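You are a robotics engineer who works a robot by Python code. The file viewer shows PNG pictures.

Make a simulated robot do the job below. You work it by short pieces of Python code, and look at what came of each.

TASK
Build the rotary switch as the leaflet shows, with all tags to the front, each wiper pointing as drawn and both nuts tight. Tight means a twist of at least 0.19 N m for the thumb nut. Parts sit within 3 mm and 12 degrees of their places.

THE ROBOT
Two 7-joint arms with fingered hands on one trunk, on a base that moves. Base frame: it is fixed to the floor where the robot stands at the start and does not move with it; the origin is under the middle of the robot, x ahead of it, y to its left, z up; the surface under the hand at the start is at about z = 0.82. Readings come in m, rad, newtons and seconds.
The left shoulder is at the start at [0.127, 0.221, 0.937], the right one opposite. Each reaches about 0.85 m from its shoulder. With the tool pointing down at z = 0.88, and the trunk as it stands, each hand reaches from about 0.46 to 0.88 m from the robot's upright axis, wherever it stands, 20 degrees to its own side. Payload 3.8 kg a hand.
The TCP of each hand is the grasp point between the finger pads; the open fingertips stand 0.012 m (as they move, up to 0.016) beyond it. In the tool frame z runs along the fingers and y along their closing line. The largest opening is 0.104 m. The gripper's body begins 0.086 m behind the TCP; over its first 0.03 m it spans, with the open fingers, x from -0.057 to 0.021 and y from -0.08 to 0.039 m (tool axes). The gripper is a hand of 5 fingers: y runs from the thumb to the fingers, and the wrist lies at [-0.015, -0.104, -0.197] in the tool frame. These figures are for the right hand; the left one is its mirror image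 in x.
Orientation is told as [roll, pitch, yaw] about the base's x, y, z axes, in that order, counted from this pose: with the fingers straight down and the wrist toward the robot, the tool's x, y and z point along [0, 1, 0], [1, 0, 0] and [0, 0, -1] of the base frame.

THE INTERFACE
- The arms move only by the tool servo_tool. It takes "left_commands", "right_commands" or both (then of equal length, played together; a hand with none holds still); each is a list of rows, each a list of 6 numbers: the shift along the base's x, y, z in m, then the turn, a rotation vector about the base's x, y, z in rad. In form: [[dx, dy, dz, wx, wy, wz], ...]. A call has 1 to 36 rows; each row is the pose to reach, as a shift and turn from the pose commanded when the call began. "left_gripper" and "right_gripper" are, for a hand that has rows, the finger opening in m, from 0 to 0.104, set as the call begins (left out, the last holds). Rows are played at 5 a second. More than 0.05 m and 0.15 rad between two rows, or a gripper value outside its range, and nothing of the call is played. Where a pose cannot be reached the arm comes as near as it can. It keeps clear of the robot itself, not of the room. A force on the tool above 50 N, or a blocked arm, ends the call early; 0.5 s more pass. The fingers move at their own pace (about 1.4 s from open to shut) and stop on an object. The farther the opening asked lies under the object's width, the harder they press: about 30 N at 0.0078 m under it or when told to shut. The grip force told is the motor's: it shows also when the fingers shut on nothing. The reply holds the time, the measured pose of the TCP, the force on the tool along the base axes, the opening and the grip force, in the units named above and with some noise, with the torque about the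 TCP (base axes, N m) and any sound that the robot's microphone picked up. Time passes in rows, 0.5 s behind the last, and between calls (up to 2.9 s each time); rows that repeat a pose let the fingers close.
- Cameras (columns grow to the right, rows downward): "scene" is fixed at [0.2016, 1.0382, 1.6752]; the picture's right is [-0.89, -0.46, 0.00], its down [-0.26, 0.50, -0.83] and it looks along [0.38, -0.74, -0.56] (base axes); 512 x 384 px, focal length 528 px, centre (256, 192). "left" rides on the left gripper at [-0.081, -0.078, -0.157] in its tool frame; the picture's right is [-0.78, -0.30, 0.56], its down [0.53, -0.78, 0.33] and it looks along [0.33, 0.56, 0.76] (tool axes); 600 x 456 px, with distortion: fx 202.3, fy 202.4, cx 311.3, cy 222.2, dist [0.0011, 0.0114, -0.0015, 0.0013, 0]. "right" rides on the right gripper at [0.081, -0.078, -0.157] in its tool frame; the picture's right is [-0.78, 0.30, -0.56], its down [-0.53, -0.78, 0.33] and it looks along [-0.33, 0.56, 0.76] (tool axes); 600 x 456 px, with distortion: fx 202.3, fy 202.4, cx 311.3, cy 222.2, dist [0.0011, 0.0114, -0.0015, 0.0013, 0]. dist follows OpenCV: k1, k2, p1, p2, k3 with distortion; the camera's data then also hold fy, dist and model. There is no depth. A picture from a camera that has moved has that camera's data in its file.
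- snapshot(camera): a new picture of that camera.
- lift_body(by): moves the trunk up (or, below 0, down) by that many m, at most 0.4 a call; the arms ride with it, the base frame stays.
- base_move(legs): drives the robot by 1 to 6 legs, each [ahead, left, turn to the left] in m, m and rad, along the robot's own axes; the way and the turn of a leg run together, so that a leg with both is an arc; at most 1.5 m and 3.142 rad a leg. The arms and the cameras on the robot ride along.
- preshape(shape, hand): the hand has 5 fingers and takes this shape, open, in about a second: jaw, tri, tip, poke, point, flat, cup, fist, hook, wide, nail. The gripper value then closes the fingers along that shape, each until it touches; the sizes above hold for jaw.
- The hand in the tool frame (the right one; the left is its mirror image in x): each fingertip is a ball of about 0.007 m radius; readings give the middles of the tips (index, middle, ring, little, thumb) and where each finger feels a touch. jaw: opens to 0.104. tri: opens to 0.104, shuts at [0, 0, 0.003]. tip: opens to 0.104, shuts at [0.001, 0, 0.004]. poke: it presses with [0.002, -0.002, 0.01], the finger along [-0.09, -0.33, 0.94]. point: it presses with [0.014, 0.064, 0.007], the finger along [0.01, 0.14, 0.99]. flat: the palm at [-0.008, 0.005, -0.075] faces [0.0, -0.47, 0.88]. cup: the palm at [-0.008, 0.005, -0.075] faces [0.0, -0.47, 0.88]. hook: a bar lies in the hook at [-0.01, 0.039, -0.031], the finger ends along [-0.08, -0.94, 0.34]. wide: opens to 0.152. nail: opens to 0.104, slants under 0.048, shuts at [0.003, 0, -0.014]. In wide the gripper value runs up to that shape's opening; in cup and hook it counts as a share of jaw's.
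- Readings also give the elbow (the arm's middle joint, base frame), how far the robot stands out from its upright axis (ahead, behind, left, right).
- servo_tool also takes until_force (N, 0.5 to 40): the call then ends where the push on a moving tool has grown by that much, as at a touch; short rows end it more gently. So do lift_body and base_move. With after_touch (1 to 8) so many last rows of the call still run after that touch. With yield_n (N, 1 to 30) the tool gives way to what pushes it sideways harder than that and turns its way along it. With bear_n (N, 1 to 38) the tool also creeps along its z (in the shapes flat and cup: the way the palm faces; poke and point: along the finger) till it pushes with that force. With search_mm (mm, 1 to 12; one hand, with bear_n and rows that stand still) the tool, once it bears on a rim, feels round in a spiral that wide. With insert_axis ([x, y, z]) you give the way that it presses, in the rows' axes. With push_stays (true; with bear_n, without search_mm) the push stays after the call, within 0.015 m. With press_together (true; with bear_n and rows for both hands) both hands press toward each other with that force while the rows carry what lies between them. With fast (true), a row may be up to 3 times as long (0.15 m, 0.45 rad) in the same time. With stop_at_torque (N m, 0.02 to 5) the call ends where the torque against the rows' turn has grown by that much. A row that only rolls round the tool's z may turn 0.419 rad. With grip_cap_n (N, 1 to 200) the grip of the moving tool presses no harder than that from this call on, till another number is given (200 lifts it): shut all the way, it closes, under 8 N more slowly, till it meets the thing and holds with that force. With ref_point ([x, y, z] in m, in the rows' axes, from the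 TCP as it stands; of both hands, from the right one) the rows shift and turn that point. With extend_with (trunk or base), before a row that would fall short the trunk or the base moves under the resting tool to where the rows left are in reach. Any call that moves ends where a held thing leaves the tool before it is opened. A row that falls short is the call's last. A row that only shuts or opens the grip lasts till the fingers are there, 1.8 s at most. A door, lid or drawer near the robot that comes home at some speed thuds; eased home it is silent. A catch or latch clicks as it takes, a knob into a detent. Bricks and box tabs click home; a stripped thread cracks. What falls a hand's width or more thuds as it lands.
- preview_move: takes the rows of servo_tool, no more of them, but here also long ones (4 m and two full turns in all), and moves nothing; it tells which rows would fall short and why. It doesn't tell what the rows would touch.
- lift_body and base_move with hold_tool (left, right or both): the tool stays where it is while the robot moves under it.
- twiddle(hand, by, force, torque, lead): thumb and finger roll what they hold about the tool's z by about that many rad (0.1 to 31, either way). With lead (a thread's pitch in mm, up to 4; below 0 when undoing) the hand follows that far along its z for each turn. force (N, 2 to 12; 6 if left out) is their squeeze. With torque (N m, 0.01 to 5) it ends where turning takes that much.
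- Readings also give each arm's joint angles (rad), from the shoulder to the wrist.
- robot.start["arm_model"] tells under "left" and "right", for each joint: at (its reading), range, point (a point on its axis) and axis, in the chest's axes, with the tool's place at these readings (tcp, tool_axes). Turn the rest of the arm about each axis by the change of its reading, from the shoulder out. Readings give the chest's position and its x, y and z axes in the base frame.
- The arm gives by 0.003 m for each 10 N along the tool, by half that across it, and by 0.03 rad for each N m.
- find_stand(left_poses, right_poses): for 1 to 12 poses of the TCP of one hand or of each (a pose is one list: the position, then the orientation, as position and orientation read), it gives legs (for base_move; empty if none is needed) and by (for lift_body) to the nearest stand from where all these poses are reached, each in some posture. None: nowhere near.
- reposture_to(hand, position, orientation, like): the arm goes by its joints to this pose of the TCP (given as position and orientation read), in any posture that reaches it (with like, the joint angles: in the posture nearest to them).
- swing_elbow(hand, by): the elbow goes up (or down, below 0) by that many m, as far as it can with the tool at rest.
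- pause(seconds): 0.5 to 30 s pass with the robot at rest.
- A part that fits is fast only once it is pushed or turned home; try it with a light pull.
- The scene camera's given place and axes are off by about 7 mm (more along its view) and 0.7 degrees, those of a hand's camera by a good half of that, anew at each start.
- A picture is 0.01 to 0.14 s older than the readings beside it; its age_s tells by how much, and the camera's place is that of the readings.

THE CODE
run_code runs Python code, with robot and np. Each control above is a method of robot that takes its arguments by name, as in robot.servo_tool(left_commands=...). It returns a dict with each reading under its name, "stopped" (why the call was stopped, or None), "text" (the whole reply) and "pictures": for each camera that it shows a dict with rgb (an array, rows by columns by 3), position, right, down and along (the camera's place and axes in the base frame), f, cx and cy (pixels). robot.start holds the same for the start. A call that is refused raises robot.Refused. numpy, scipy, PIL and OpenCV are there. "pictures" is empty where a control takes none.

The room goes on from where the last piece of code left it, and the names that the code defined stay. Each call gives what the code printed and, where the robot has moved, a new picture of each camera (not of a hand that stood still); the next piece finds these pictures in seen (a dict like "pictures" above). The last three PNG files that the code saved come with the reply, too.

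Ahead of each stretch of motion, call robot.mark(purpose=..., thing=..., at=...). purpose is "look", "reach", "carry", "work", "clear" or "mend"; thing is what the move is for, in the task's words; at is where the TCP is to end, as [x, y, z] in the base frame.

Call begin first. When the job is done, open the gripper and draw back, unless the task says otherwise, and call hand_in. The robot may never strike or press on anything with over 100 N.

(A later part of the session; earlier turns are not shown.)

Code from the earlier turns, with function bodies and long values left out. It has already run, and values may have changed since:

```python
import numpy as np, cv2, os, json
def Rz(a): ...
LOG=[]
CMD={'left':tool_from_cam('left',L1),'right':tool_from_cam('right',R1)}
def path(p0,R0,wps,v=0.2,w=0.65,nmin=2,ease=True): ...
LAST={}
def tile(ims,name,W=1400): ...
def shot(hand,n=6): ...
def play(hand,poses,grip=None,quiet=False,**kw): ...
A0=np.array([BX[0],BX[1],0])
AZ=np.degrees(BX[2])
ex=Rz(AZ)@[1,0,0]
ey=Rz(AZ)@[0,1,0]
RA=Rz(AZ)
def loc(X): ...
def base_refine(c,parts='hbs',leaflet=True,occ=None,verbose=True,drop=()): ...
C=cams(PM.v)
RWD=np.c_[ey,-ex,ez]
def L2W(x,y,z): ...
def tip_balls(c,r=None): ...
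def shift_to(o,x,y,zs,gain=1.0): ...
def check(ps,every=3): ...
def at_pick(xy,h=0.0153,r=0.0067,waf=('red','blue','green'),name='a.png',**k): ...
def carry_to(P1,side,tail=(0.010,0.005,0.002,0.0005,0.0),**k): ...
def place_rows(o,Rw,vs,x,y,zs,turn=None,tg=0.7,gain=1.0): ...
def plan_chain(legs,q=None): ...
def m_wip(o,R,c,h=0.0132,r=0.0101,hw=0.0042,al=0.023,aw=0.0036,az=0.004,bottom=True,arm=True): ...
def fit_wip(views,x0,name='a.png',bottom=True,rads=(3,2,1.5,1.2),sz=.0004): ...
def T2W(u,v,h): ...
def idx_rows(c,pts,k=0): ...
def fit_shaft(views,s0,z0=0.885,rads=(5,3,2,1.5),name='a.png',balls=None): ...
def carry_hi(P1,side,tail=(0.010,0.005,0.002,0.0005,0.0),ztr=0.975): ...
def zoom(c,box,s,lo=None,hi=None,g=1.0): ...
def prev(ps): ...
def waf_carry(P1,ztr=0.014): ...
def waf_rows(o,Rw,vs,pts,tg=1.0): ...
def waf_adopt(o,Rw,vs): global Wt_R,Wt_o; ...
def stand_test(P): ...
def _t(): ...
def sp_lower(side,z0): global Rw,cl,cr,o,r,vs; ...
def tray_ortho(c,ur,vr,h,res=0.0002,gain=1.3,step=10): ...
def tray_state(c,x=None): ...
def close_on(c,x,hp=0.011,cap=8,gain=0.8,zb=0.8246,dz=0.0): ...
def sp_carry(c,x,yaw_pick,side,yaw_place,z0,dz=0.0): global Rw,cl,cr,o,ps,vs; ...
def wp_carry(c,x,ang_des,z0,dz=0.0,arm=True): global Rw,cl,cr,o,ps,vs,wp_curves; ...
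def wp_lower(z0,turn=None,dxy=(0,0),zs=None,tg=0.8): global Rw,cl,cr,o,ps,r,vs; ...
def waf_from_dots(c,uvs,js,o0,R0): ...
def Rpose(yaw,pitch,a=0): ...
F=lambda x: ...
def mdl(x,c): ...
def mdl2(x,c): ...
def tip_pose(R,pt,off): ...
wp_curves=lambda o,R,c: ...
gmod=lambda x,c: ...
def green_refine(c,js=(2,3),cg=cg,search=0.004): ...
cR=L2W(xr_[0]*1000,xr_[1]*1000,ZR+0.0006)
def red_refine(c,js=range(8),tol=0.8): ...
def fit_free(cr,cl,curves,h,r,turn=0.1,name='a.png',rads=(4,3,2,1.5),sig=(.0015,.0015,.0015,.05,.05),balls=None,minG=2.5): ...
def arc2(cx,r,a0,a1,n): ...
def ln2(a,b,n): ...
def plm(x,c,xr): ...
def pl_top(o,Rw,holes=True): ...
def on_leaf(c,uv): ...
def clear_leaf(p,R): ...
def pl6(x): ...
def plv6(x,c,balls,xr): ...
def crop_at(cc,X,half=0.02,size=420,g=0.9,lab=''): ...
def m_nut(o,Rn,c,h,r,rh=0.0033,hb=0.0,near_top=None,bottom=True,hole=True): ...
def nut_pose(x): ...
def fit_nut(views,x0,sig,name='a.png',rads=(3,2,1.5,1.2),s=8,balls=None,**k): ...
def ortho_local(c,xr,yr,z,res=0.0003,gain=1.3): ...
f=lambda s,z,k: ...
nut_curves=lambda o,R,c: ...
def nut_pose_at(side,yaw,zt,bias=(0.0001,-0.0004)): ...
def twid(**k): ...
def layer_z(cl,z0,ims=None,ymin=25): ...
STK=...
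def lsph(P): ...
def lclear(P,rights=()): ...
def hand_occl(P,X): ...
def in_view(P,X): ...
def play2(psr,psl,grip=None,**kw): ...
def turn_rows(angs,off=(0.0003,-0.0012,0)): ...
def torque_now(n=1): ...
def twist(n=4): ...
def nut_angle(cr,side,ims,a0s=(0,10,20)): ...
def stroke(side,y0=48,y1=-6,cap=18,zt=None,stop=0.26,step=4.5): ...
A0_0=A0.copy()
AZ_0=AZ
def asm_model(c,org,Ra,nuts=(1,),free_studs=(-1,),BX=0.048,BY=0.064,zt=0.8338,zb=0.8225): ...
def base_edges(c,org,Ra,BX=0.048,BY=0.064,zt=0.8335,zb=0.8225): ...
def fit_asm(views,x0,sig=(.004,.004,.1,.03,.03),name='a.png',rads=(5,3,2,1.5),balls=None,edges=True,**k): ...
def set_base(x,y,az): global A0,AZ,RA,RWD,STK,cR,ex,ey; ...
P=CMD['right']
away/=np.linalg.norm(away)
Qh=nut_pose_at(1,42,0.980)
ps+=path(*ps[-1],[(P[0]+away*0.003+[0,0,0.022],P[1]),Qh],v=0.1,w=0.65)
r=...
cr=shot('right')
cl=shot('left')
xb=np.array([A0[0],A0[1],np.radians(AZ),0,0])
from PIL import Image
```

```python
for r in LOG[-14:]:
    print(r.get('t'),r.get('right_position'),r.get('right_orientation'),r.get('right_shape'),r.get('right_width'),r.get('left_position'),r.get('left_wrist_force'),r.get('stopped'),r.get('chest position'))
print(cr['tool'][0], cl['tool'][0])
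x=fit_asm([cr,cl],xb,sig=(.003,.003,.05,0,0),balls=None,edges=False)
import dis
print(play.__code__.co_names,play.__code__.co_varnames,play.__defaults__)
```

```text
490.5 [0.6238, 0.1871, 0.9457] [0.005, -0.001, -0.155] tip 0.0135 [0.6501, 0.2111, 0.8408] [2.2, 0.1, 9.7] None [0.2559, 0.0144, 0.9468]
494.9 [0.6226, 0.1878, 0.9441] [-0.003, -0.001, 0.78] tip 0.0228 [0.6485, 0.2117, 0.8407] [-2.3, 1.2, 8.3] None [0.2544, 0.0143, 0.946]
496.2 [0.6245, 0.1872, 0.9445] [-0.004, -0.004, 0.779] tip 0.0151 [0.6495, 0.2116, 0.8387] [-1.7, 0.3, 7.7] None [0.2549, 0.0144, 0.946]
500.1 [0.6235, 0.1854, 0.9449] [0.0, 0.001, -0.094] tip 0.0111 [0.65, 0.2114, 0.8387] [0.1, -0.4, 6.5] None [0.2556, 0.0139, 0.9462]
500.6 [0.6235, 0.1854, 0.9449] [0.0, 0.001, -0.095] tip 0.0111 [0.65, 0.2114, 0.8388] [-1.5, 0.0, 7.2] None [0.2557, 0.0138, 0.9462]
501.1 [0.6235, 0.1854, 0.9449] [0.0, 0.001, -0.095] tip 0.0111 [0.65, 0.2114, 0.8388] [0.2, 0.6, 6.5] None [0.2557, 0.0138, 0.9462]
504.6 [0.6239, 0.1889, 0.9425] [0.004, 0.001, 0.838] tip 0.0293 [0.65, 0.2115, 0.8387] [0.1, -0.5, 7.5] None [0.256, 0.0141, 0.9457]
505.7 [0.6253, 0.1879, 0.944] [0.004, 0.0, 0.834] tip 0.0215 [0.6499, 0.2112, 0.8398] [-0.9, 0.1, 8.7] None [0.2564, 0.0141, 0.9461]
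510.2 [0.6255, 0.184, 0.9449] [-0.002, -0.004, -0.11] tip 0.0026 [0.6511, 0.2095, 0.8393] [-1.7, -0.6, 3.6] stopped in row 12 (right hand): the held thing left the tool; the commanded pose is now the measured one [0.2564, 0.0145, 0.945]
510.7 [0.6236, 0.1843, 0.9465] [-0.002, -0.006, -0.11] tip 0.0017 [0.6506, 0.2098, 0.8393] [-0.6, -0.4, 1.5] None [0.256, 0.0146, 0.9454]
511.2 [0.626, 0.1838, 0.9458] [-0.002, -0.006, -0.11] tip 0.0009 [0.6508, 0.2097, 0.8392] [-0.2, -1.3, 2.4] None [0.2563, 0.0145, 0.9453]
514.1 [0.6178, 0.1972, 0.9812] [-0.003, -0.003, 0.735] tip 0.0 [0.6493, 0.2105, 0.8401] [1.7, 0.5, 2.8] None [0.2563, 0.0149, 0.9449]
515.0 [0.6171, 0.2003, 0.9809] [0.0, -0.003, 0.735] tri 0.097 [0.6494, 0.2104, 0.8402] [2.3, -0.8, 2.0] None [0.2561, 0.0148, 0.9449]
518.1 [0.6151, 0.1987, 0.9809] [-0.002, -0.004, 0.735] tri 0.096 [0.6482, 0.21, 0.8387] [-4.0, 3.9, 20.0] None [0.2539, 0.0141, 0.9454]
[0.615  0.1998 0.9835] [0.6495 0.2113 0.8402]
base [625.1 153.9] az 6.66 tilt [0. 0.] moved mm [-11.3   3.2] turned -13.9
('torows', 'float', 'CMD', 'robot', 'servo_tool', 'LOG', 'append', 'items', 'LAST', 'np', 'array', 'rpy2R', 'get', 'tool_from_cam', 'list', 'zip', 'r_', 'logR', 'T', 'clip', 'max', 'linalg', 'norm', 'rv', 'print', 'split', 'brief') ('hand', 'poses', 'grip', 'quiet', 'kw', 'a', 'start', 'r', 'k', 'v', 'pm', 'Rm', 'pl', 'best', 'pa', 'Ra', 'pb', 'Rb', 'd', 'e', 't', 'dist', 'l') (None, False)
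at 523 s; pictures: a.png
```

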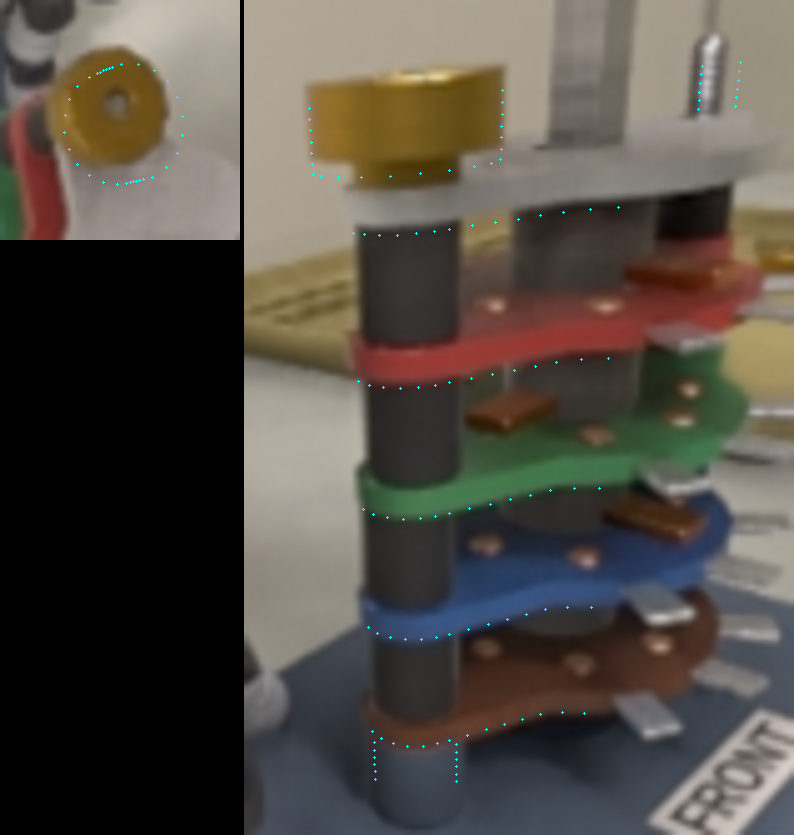

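```python
twist(2); r=LAST['r']
print(r['left_position'],r['left_orientation'],r['left_mean force'],r['right_position'],r['right_orientation'],r['chest position'],r['left_touch'])
cr=shot('right'); cl=shot('left'); print(cr['tool'][0], cl['tool'][0])
x=fit_asm([cr,cl],xb,sig=(.003,.003,.05,0,0),balls=None,edges=True,rads=(7,5,3,2,1.5))
```

```text
torque [-0.03  0.  ] mean [-0.02  -0.025 -0.015] F [0.32, -0.21, 0.15] g 0.0 [[7.8, 59.0, 2.5], [0.3, -58.7, 2.6]]
[0.6485, 0.2095, 0.839] [-0.69, -0.528, -0.278] [-2.85, 3.69, 19.78] [0.614, 0.1981, 0.9813] [-0.002, -0.004, 0.735] [0.2541, 0.014, 0.9453] [[0.0036, 0.0061, 0.0086], None, None, None, None]
[0.615  0.1996 0.9834] [0.6495 0.2113 0.8402]
base [625.7 154.4] az 8.47 tilt [0. 0.] moved mm [-10.7   3.8] turned -12.1
at 528 s; pictures: scene, a.png
```

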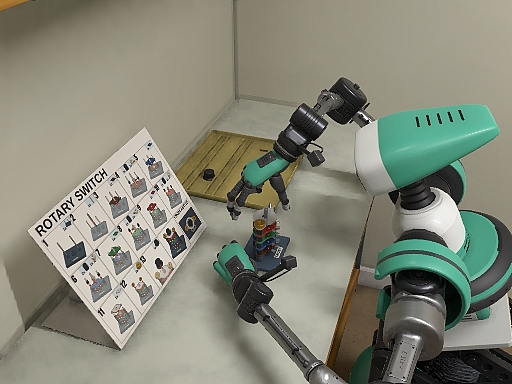

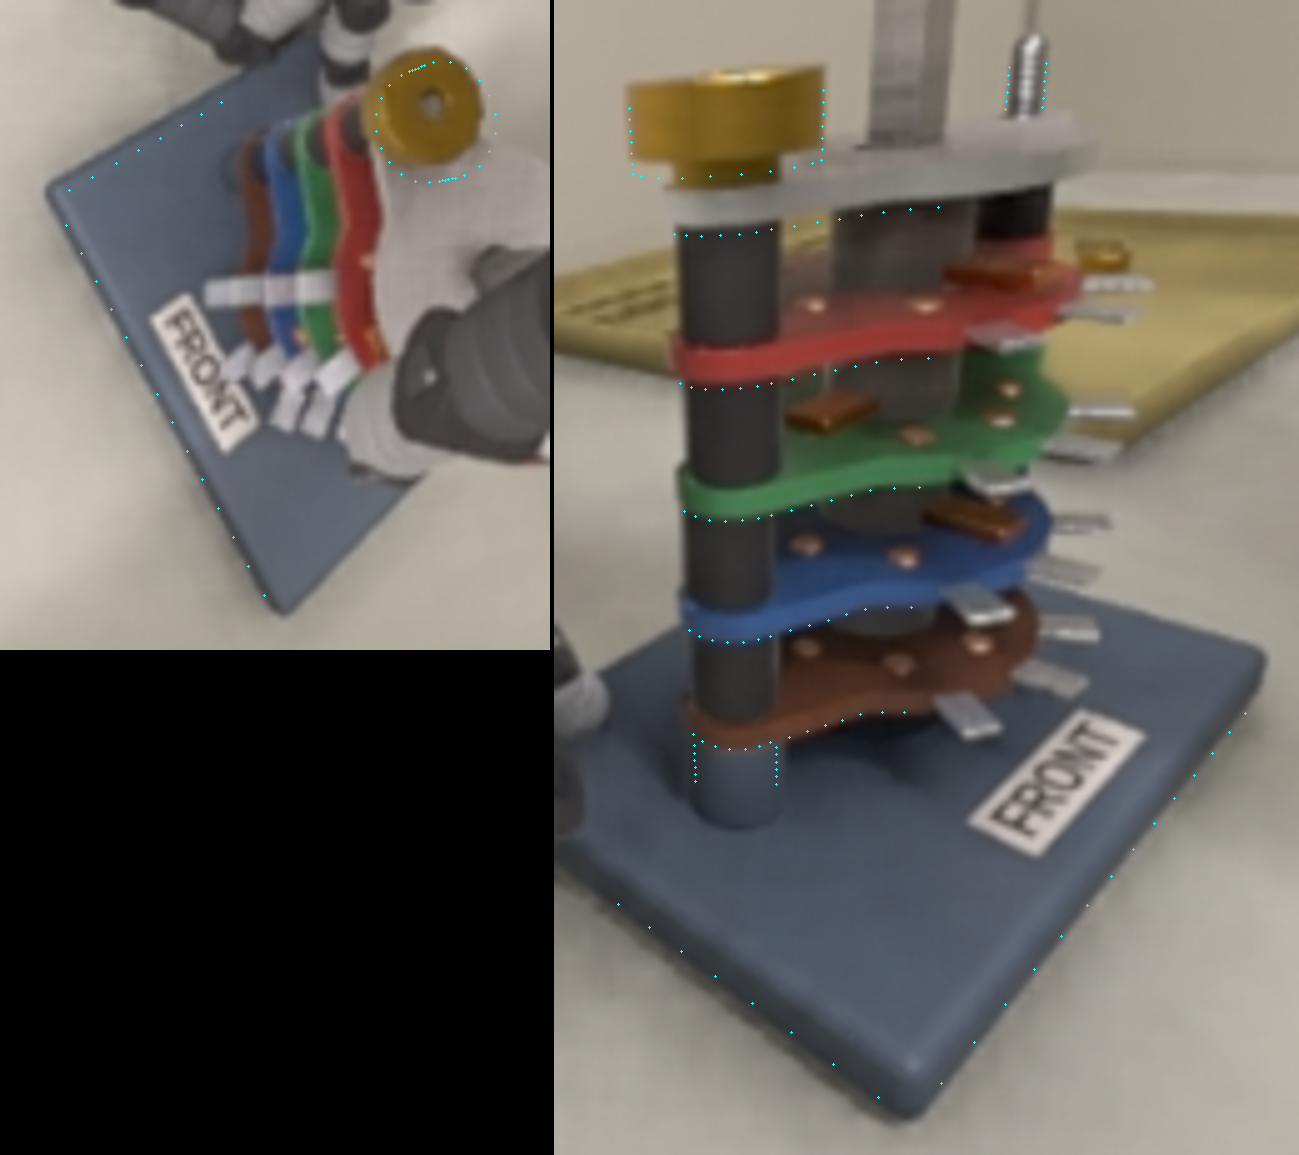

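```python
x=fit_asm([cr],xb,sig=(.003,.003,.05,0,0),balls=None,edges=True,rads=(5,3,2,1.5))
print(loc(cr['tool'][0]))
```

```text
base [623.9 158.8] az 8.82 tilt [0. 0.] moved mm [-12.5   8.1] turned -11.8
[ -2.6  43.7 983.4]
at 528 s; pictures: a.png
```

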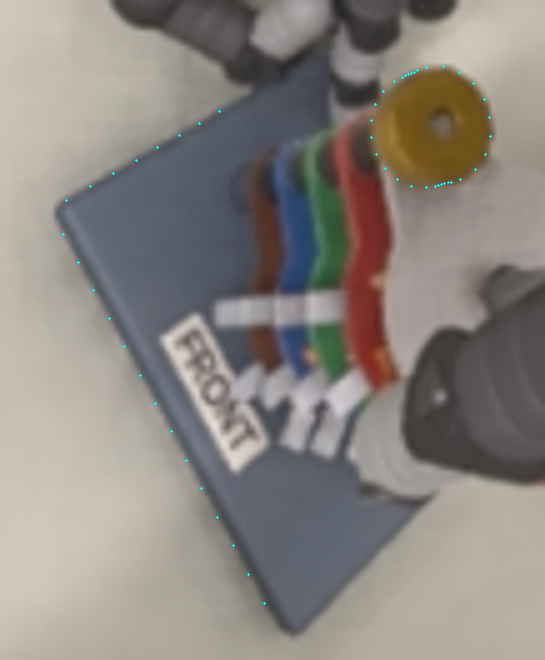

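```python
set_base(0.6236,0.1577,8.2)
Q=nut_pose_at(1,42,0.962,bias=(0,0)); print(Q[0],lclear(CMD['left'],[Q,nut_pose_at(1,42,0.945),nut_pose_at(1,0,0.945)]))
robot.mark(purpose='reach',thing='left thumb nut',at=[float(v) for v in nut_pose_at(1,42,0.945)[0]])
P=CMD['right']
r=play('right',[P]+path(*P,[Q],v=0.03,w=0.5),grip=0.036)
print(r['right_fingertips'],r['left_wrist_force'],r['right_position'])
cr=shot('right'); cl=shot('left'); print(cr['tool'][0], cl['tool'][0])
xb=np.array([A0[0],A0[1],np.radians(AZ),0,0])
x=fit_asm([cr],xb,sig=(.003,.003,.05,0,0),balls=tip_balls(cr),edges=True,rads=(5,3,2,1.5))
Image.fromarray(cl['rgb'][20:200,270:480].astype(np.uint8)).resize((1260,1080),Image.LANCZOS).save('v.png')
```

```text
[0.6187 0.1972 0.962 ] (np.float64(0.018), np.float64(0.003), np.float64(0.014))
t 531.7 p [616.6 199.2 963.2] cmd [618.7 197.2 962. ] F [0.4, 0.0, 0.1] T [-0.02, 0.01, 0.0] w 0.0373 g 0.0 elb [ 0.58 -0.2   1.08]
    idx [ 8.5 24.8  4.1] thumb [ -0.4 -26.8   2.3] touch None
[[0.0085, 0.0248, 0.0041], [-0.0086, 0.0246, 0.0043], [-0.0245, -0.0073, -0.0564], [-0.0359, -0.0079, -0.0623], [-0.0004, -0.0268, 0.0023]] [-0.5, 2.6, 19.7] [0.6166, 0.1992, 0.9632]
[0.6174 0.2001 0.9642] [0.6495 0.2114 0.8401]
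base [624.9 158.3] az 8.9 tilt [0. 0.] moved mm [-11.5   7.7] turned -11.7
at 532 s; pictures: scene, right, a.png, v.png
```

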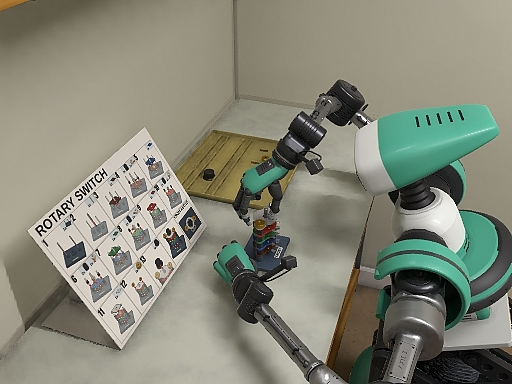

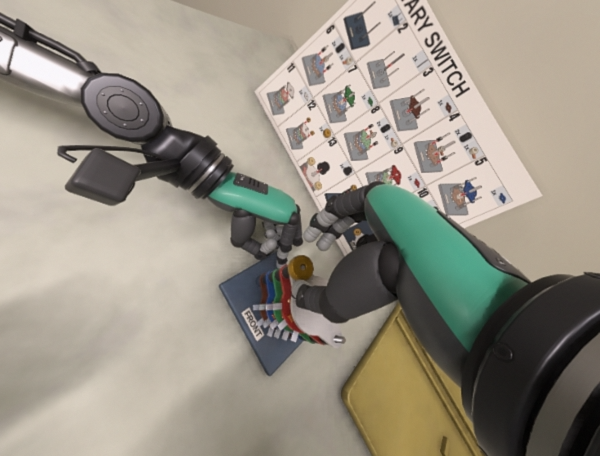

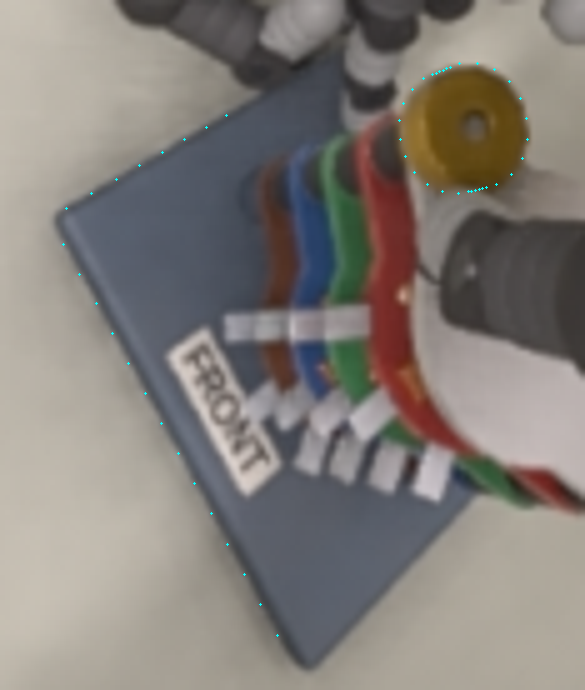

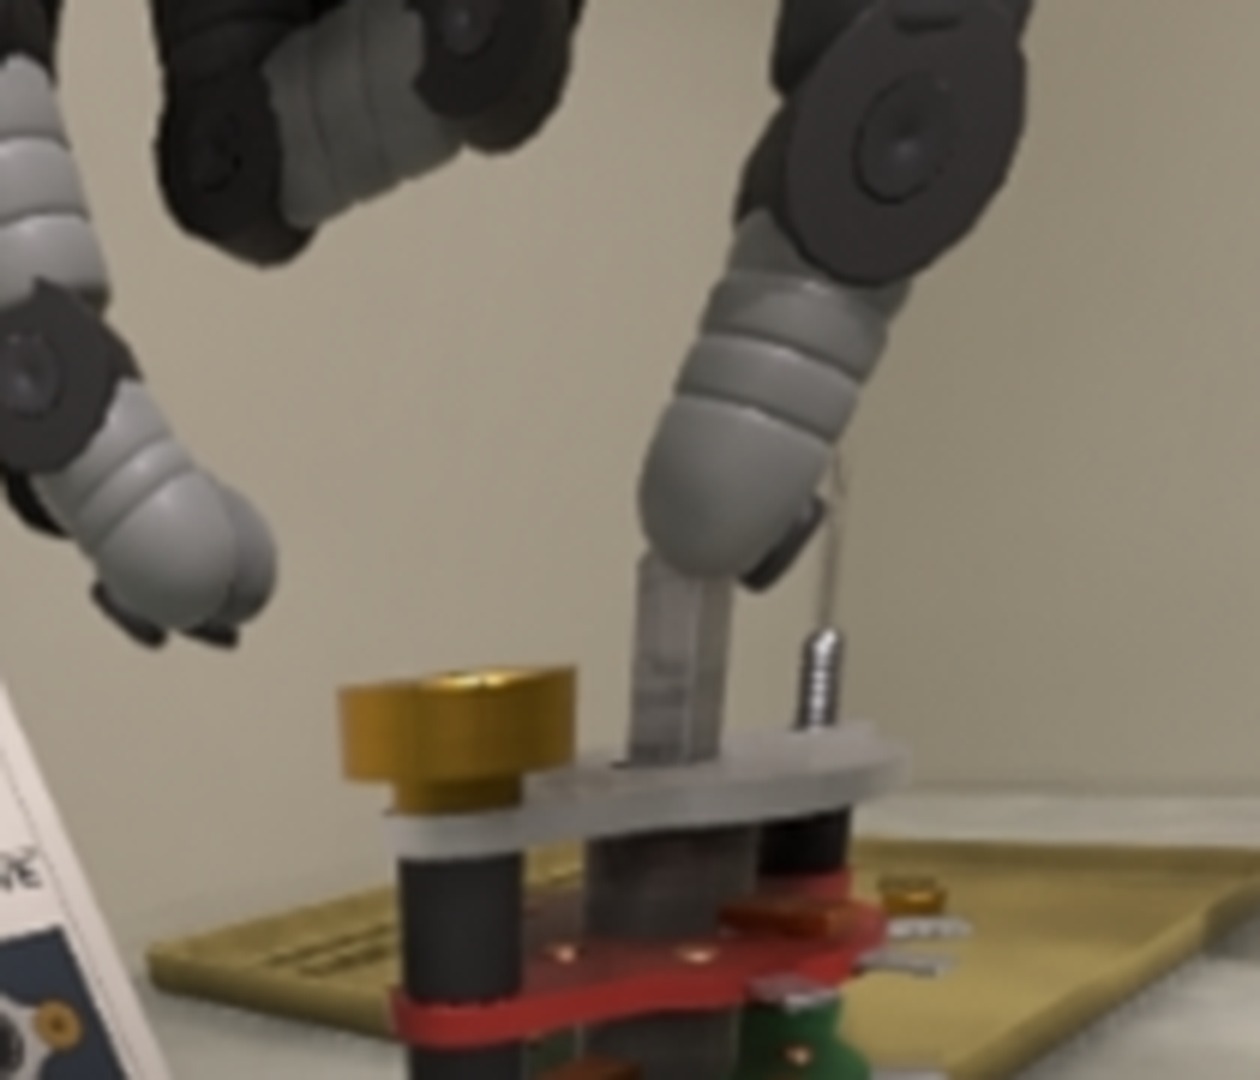

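```python
set_base(0.6249,0.1583,8.8)
P=CMD['right']; Q=(P[0]+np.array([0.0009,-0.0026,-0.0185]),P[1]); BI=Q[0]-np.r_[L2W(0,40,0)[:2],0.945]; print(BI)
r=play('right',path(*P,[Q],v=0.04,w=0.5),grip=0.032,until_force=6)
print(r['stopped'])
cr=shot('right'); print(cr['tool'][0], loc(cr['tool'][0]))
cl=shot('left')
xb=np.array([A0[0],A0[1],np.radians(AZ),0,0])
x=fit_asm([cr],xb,sig=(.003,.003,.05,0,0),balls=tip_balls(cr),edges=True,rads=(3,2,1.5))
Image.fromarray(cl['rgb'][60:200,270:450].astype(np.uint8)).resize((1080,840),Image.LANCZOS).save('v.png')
```

```text
[ 0.0009 -0.0032 -0.0015]
t 533.1 p [618.5 195.6 944. ] cmd [619.6 194.6 943.5] F [-0.8, -0.5, -0.1] T [0.02, 0.0, 0.0] w 0.0329 g 0.1 elb [ 0.58 -0.2   1.07]
    idx [ 9.4 23.1  3.9] thumb [  0.2 -24.1   2.6] touch None
None
[0.6163 0.1961 0.945 ] [ -2.7  38.7 945. ]
base [623.7 157.6] az 8.8 tilt [0. 0.] moved mm [-12.8   7. ] turned -11.8
at 533 s; pictures: scene, right, a.png, v.png
```

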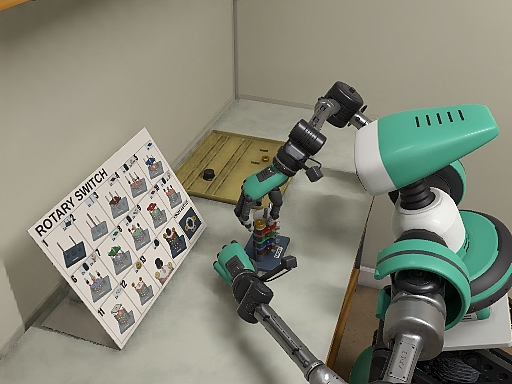

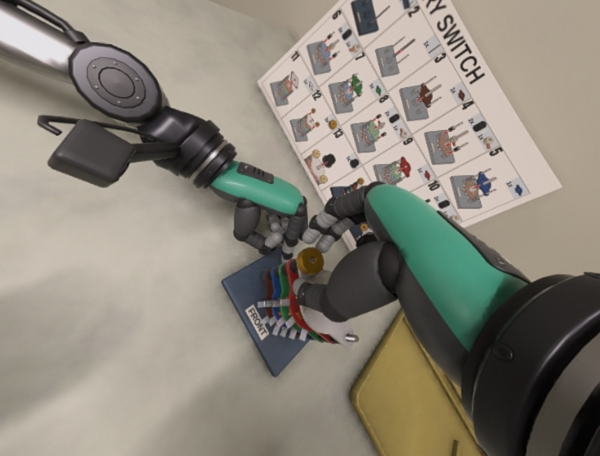

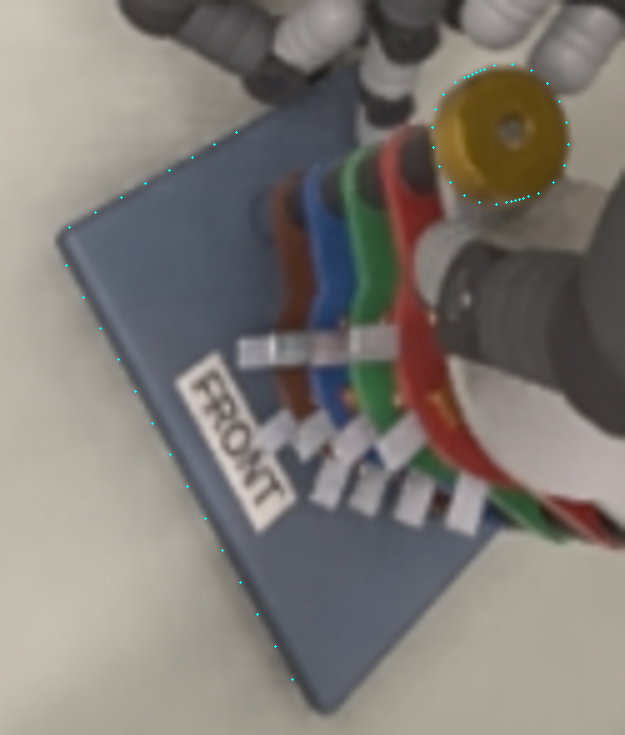

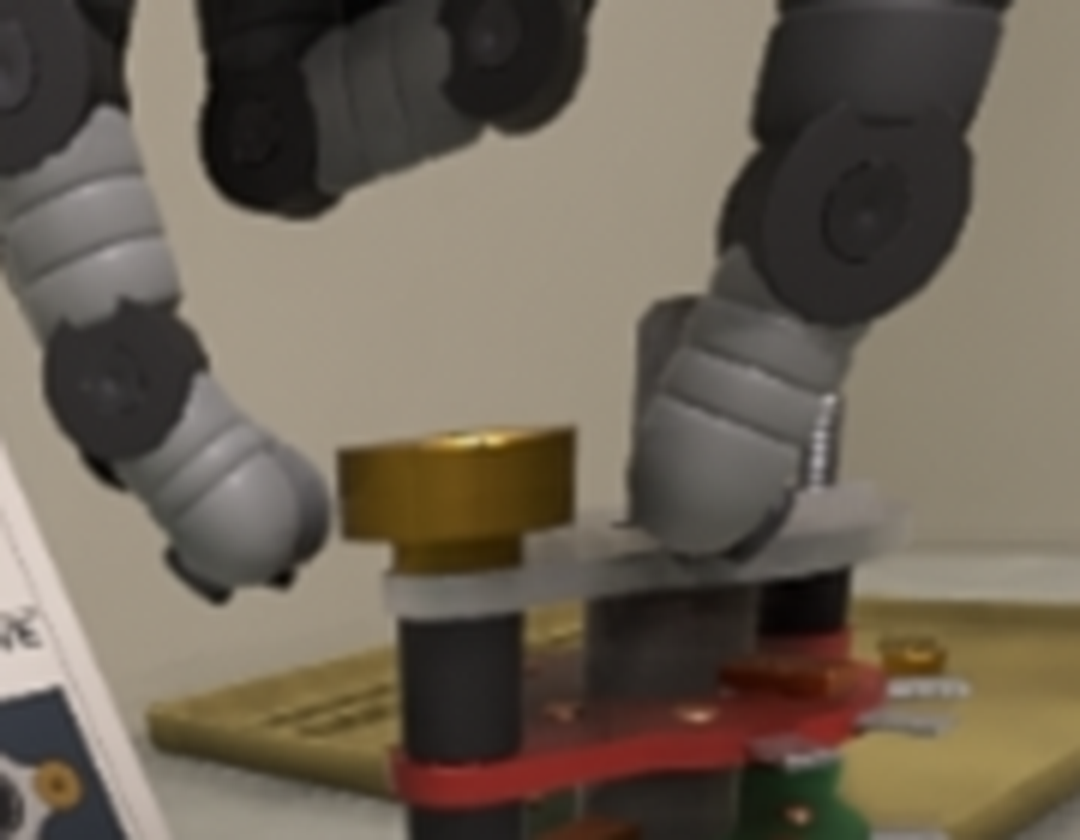

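```python
robot.mark(purpose='work',thing='left thumb nut',at=[float(v) for v in CMD['right'][0]])
P=CMD['right']; Q=(P[0]+P[1]@np.array([0,0.0006,0]),P[1])
r=play('right',[Q,Q,Q],grip=0.0,grip_cap_n=20)
print(r['right_fingertips'],r['right_touch'],r['right_grasp_force'],r['left_wrist_force'])
cr=shot('right'); cl=shot('left'); print(cr['r']['right_fingertips'],cr['r']['right_grasp_force'],cr['r']['right_wrist_force']) if 'right_fingertips' in cr['r'] else print(cr['r'].keys())
tile([Image.fromarray(cr['rgb'][210:320,255:365].astype(np.uint8)).resize((880,880),Image.LANCZOS),Image.fromarray(cl['rgb'][60:200,270:450].astype(np.uint8)).resize((1080,840),Image.LANCZOS)],'v.png',W=2000)
```

```text
t 534.8 p [616.3 197.3 944.6] cmd [620.1 195.  943.5] F [-1.71, 0.42, 0.77] T [0.04, 0.03, 0.02] w 0.0118 g 20.7 elb [ 0.58 -0.2   1.07]
    idx [8.3 9.2 3.1] thumb [  2.3 -11.7   1.7] touch [[0.0082, 0.0091, 0.0034], [-0.0091, 0.0093, 0.0027], None, None, [0.0012, -0.0109, 0.0022]]
[[0.0083, 0.0092, 0.0031], [-0.0104, 0.0099, 0.0033], [-0.0248, -0.0075, -0.0601], [-0.0354, -0.0067, -0.066], [0.0023, -0.0117, 0.0017]] [[0.0082, 0.0091, 0.0034], [-0.0091, 0.0093, 0.0027], None, None, [0.0012, -0.0109, 0.0022]] 20.7 [0.2, 1.6, 18.8]
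dict_keys(['stopped', 'text', 'taken'])
at 535 s; pictures: scene, right, v.png
```

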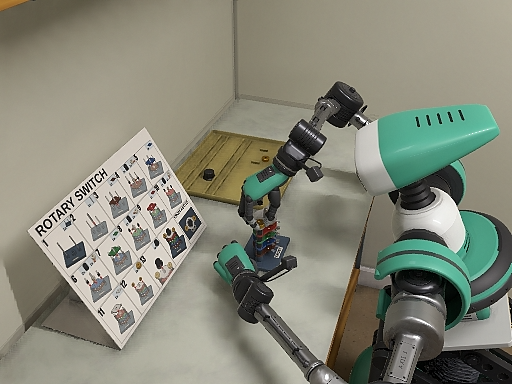

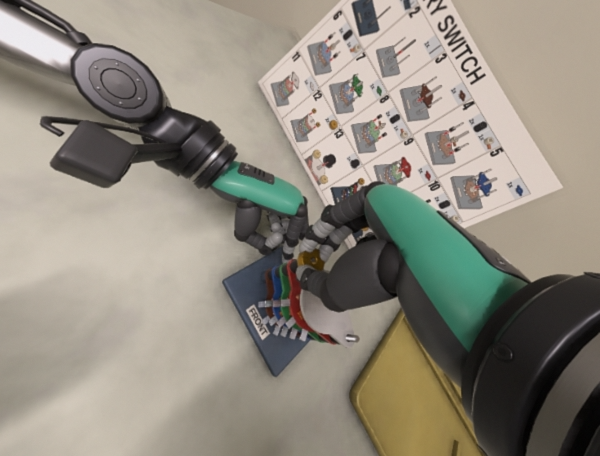

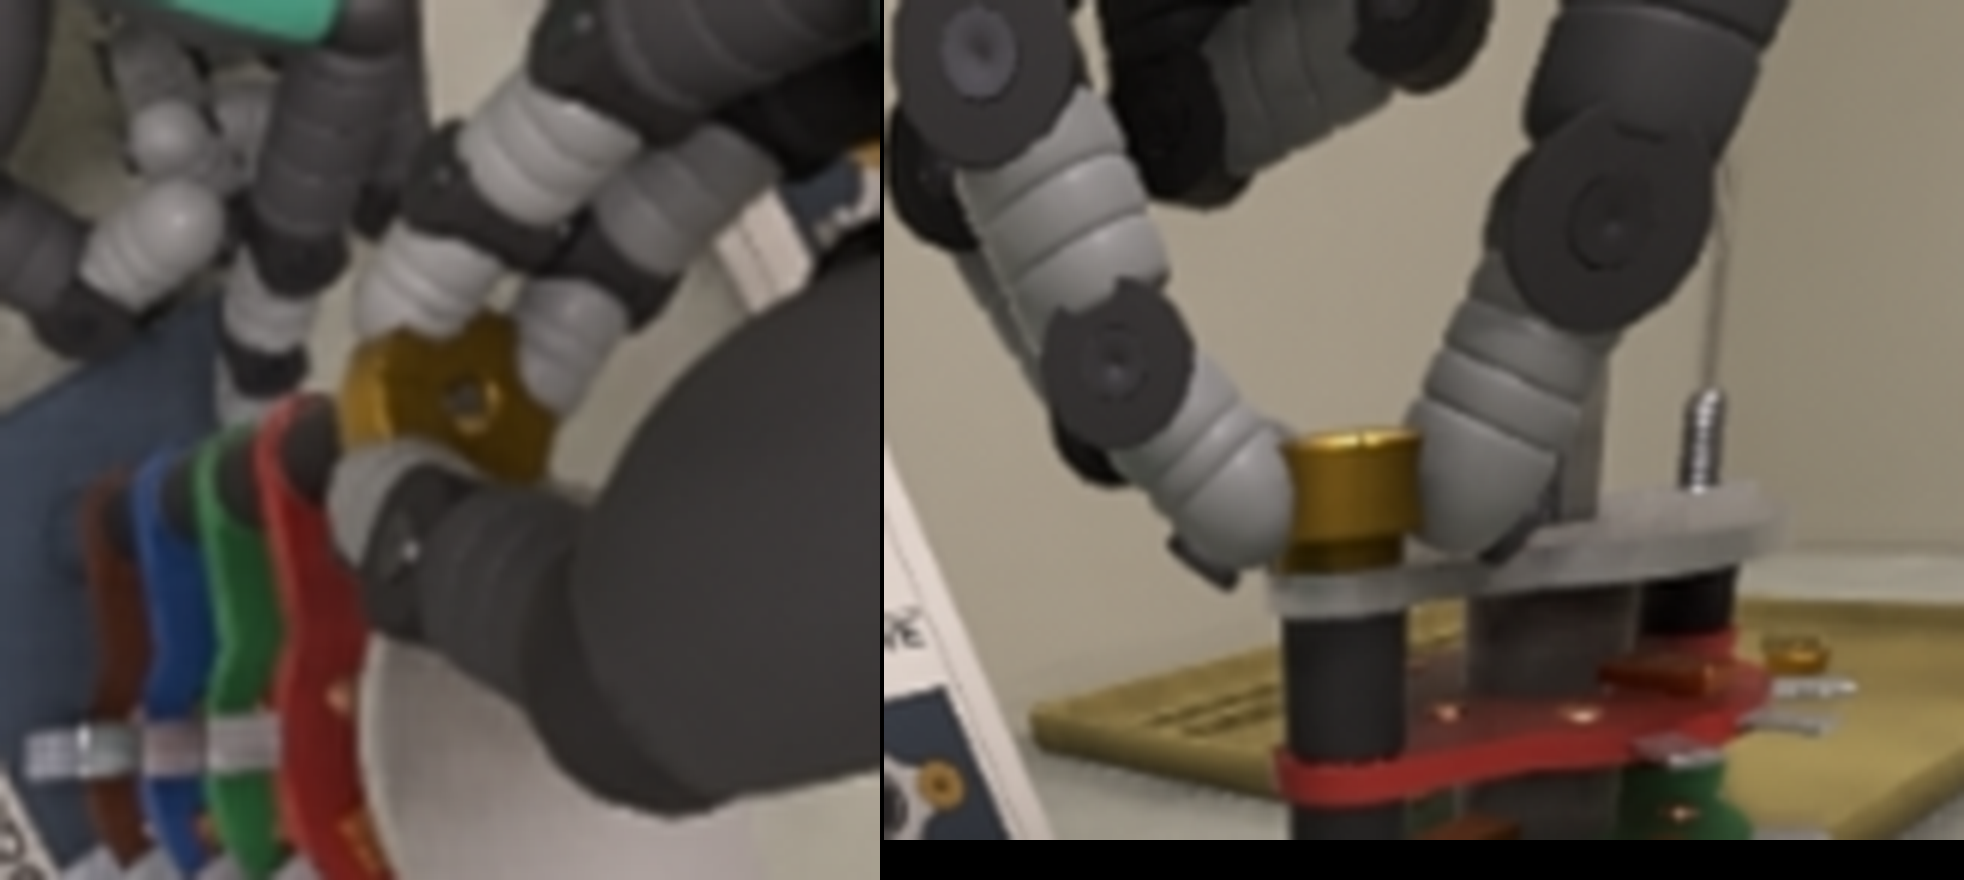

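```python
n=10
r=play('right',turn_rows(-np.linspace(0,40,n+1)[1:],off=(-0.0003,0.0009,0)),grip=0.0,grip_cap_n=16,stop_at_torque=0.27)
print(r['stopped'],r['right_fingertips'],r['right_touch'],r['left_wrist_force'],r['left_torque'])
twist(3)
cr=shot('right'); cl=shot('left')
xb=np.array([A0[0],A0[1],np.radians(AZ),0,0])
x=fit_asm([cr],xb,sig=(.003,.003,.05,0,0),balls=tip_balls(cr),edges=True,rads=(3,2,1.5),nuts=())
tile([Image.fromarray(cr['rgb'][210:320,255:365].astype(np.uint8)).resize((880,880),Image.LANCZOS),Image.fromarray(cl['rgb'][60:200,270:450].astype(np.uint8)).resize((1080,840),Image.LANCZOS)],'v.png',W=2000)
```

```text
t 537.3 p [616.7 197.5 945. ] cmd [620.  195.7 943.5] F [0.6, 3.4, 1.7] T [0.03, -0.01, 0.06] w 0.0104 g 15.8 elb [ 0.55 -0.14  1.12]
    idx [8.2 8.3 3. ] thumb [  0.5 -13.    1.8] touch [[0.0078, 0.0079, 0.0028], [-0.0095, 0.0102, 0.0043], None, None, [0.0001, -0.011, 0.0018]]
None [[0.0082, 0.0083, 0.003], [-0.0107, 0.0122, 0.0038], [-0.0248, -0.0047, -0.0659], [-0.0372, -0.0053, -0.071], [0.0005, -0.013, 0.0018]] [[0.0078, 0.0079, 0.0028], [-0.0095, 0.0102, 0.0043], None, None, [0.0001, -0.011, 0.0018]] [-0.1, 1.7, 22.2] [-0.12, -0.15, -0.01]
torque [0.   0.05 0.07] mean [-0.007  0.03   0.04 ] F [-1.82, 2.85, 3.84] g 15.9 [[8.9, 8.6, 2.4], [1.2, -12.5, 1.9]]
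base [624.5 155.5] az 8.21 tilt [0. 0.] moved mm [-11.9   4.8] turned -12.4
at 539 s; pictures: scene, right, a.png, v.png
```

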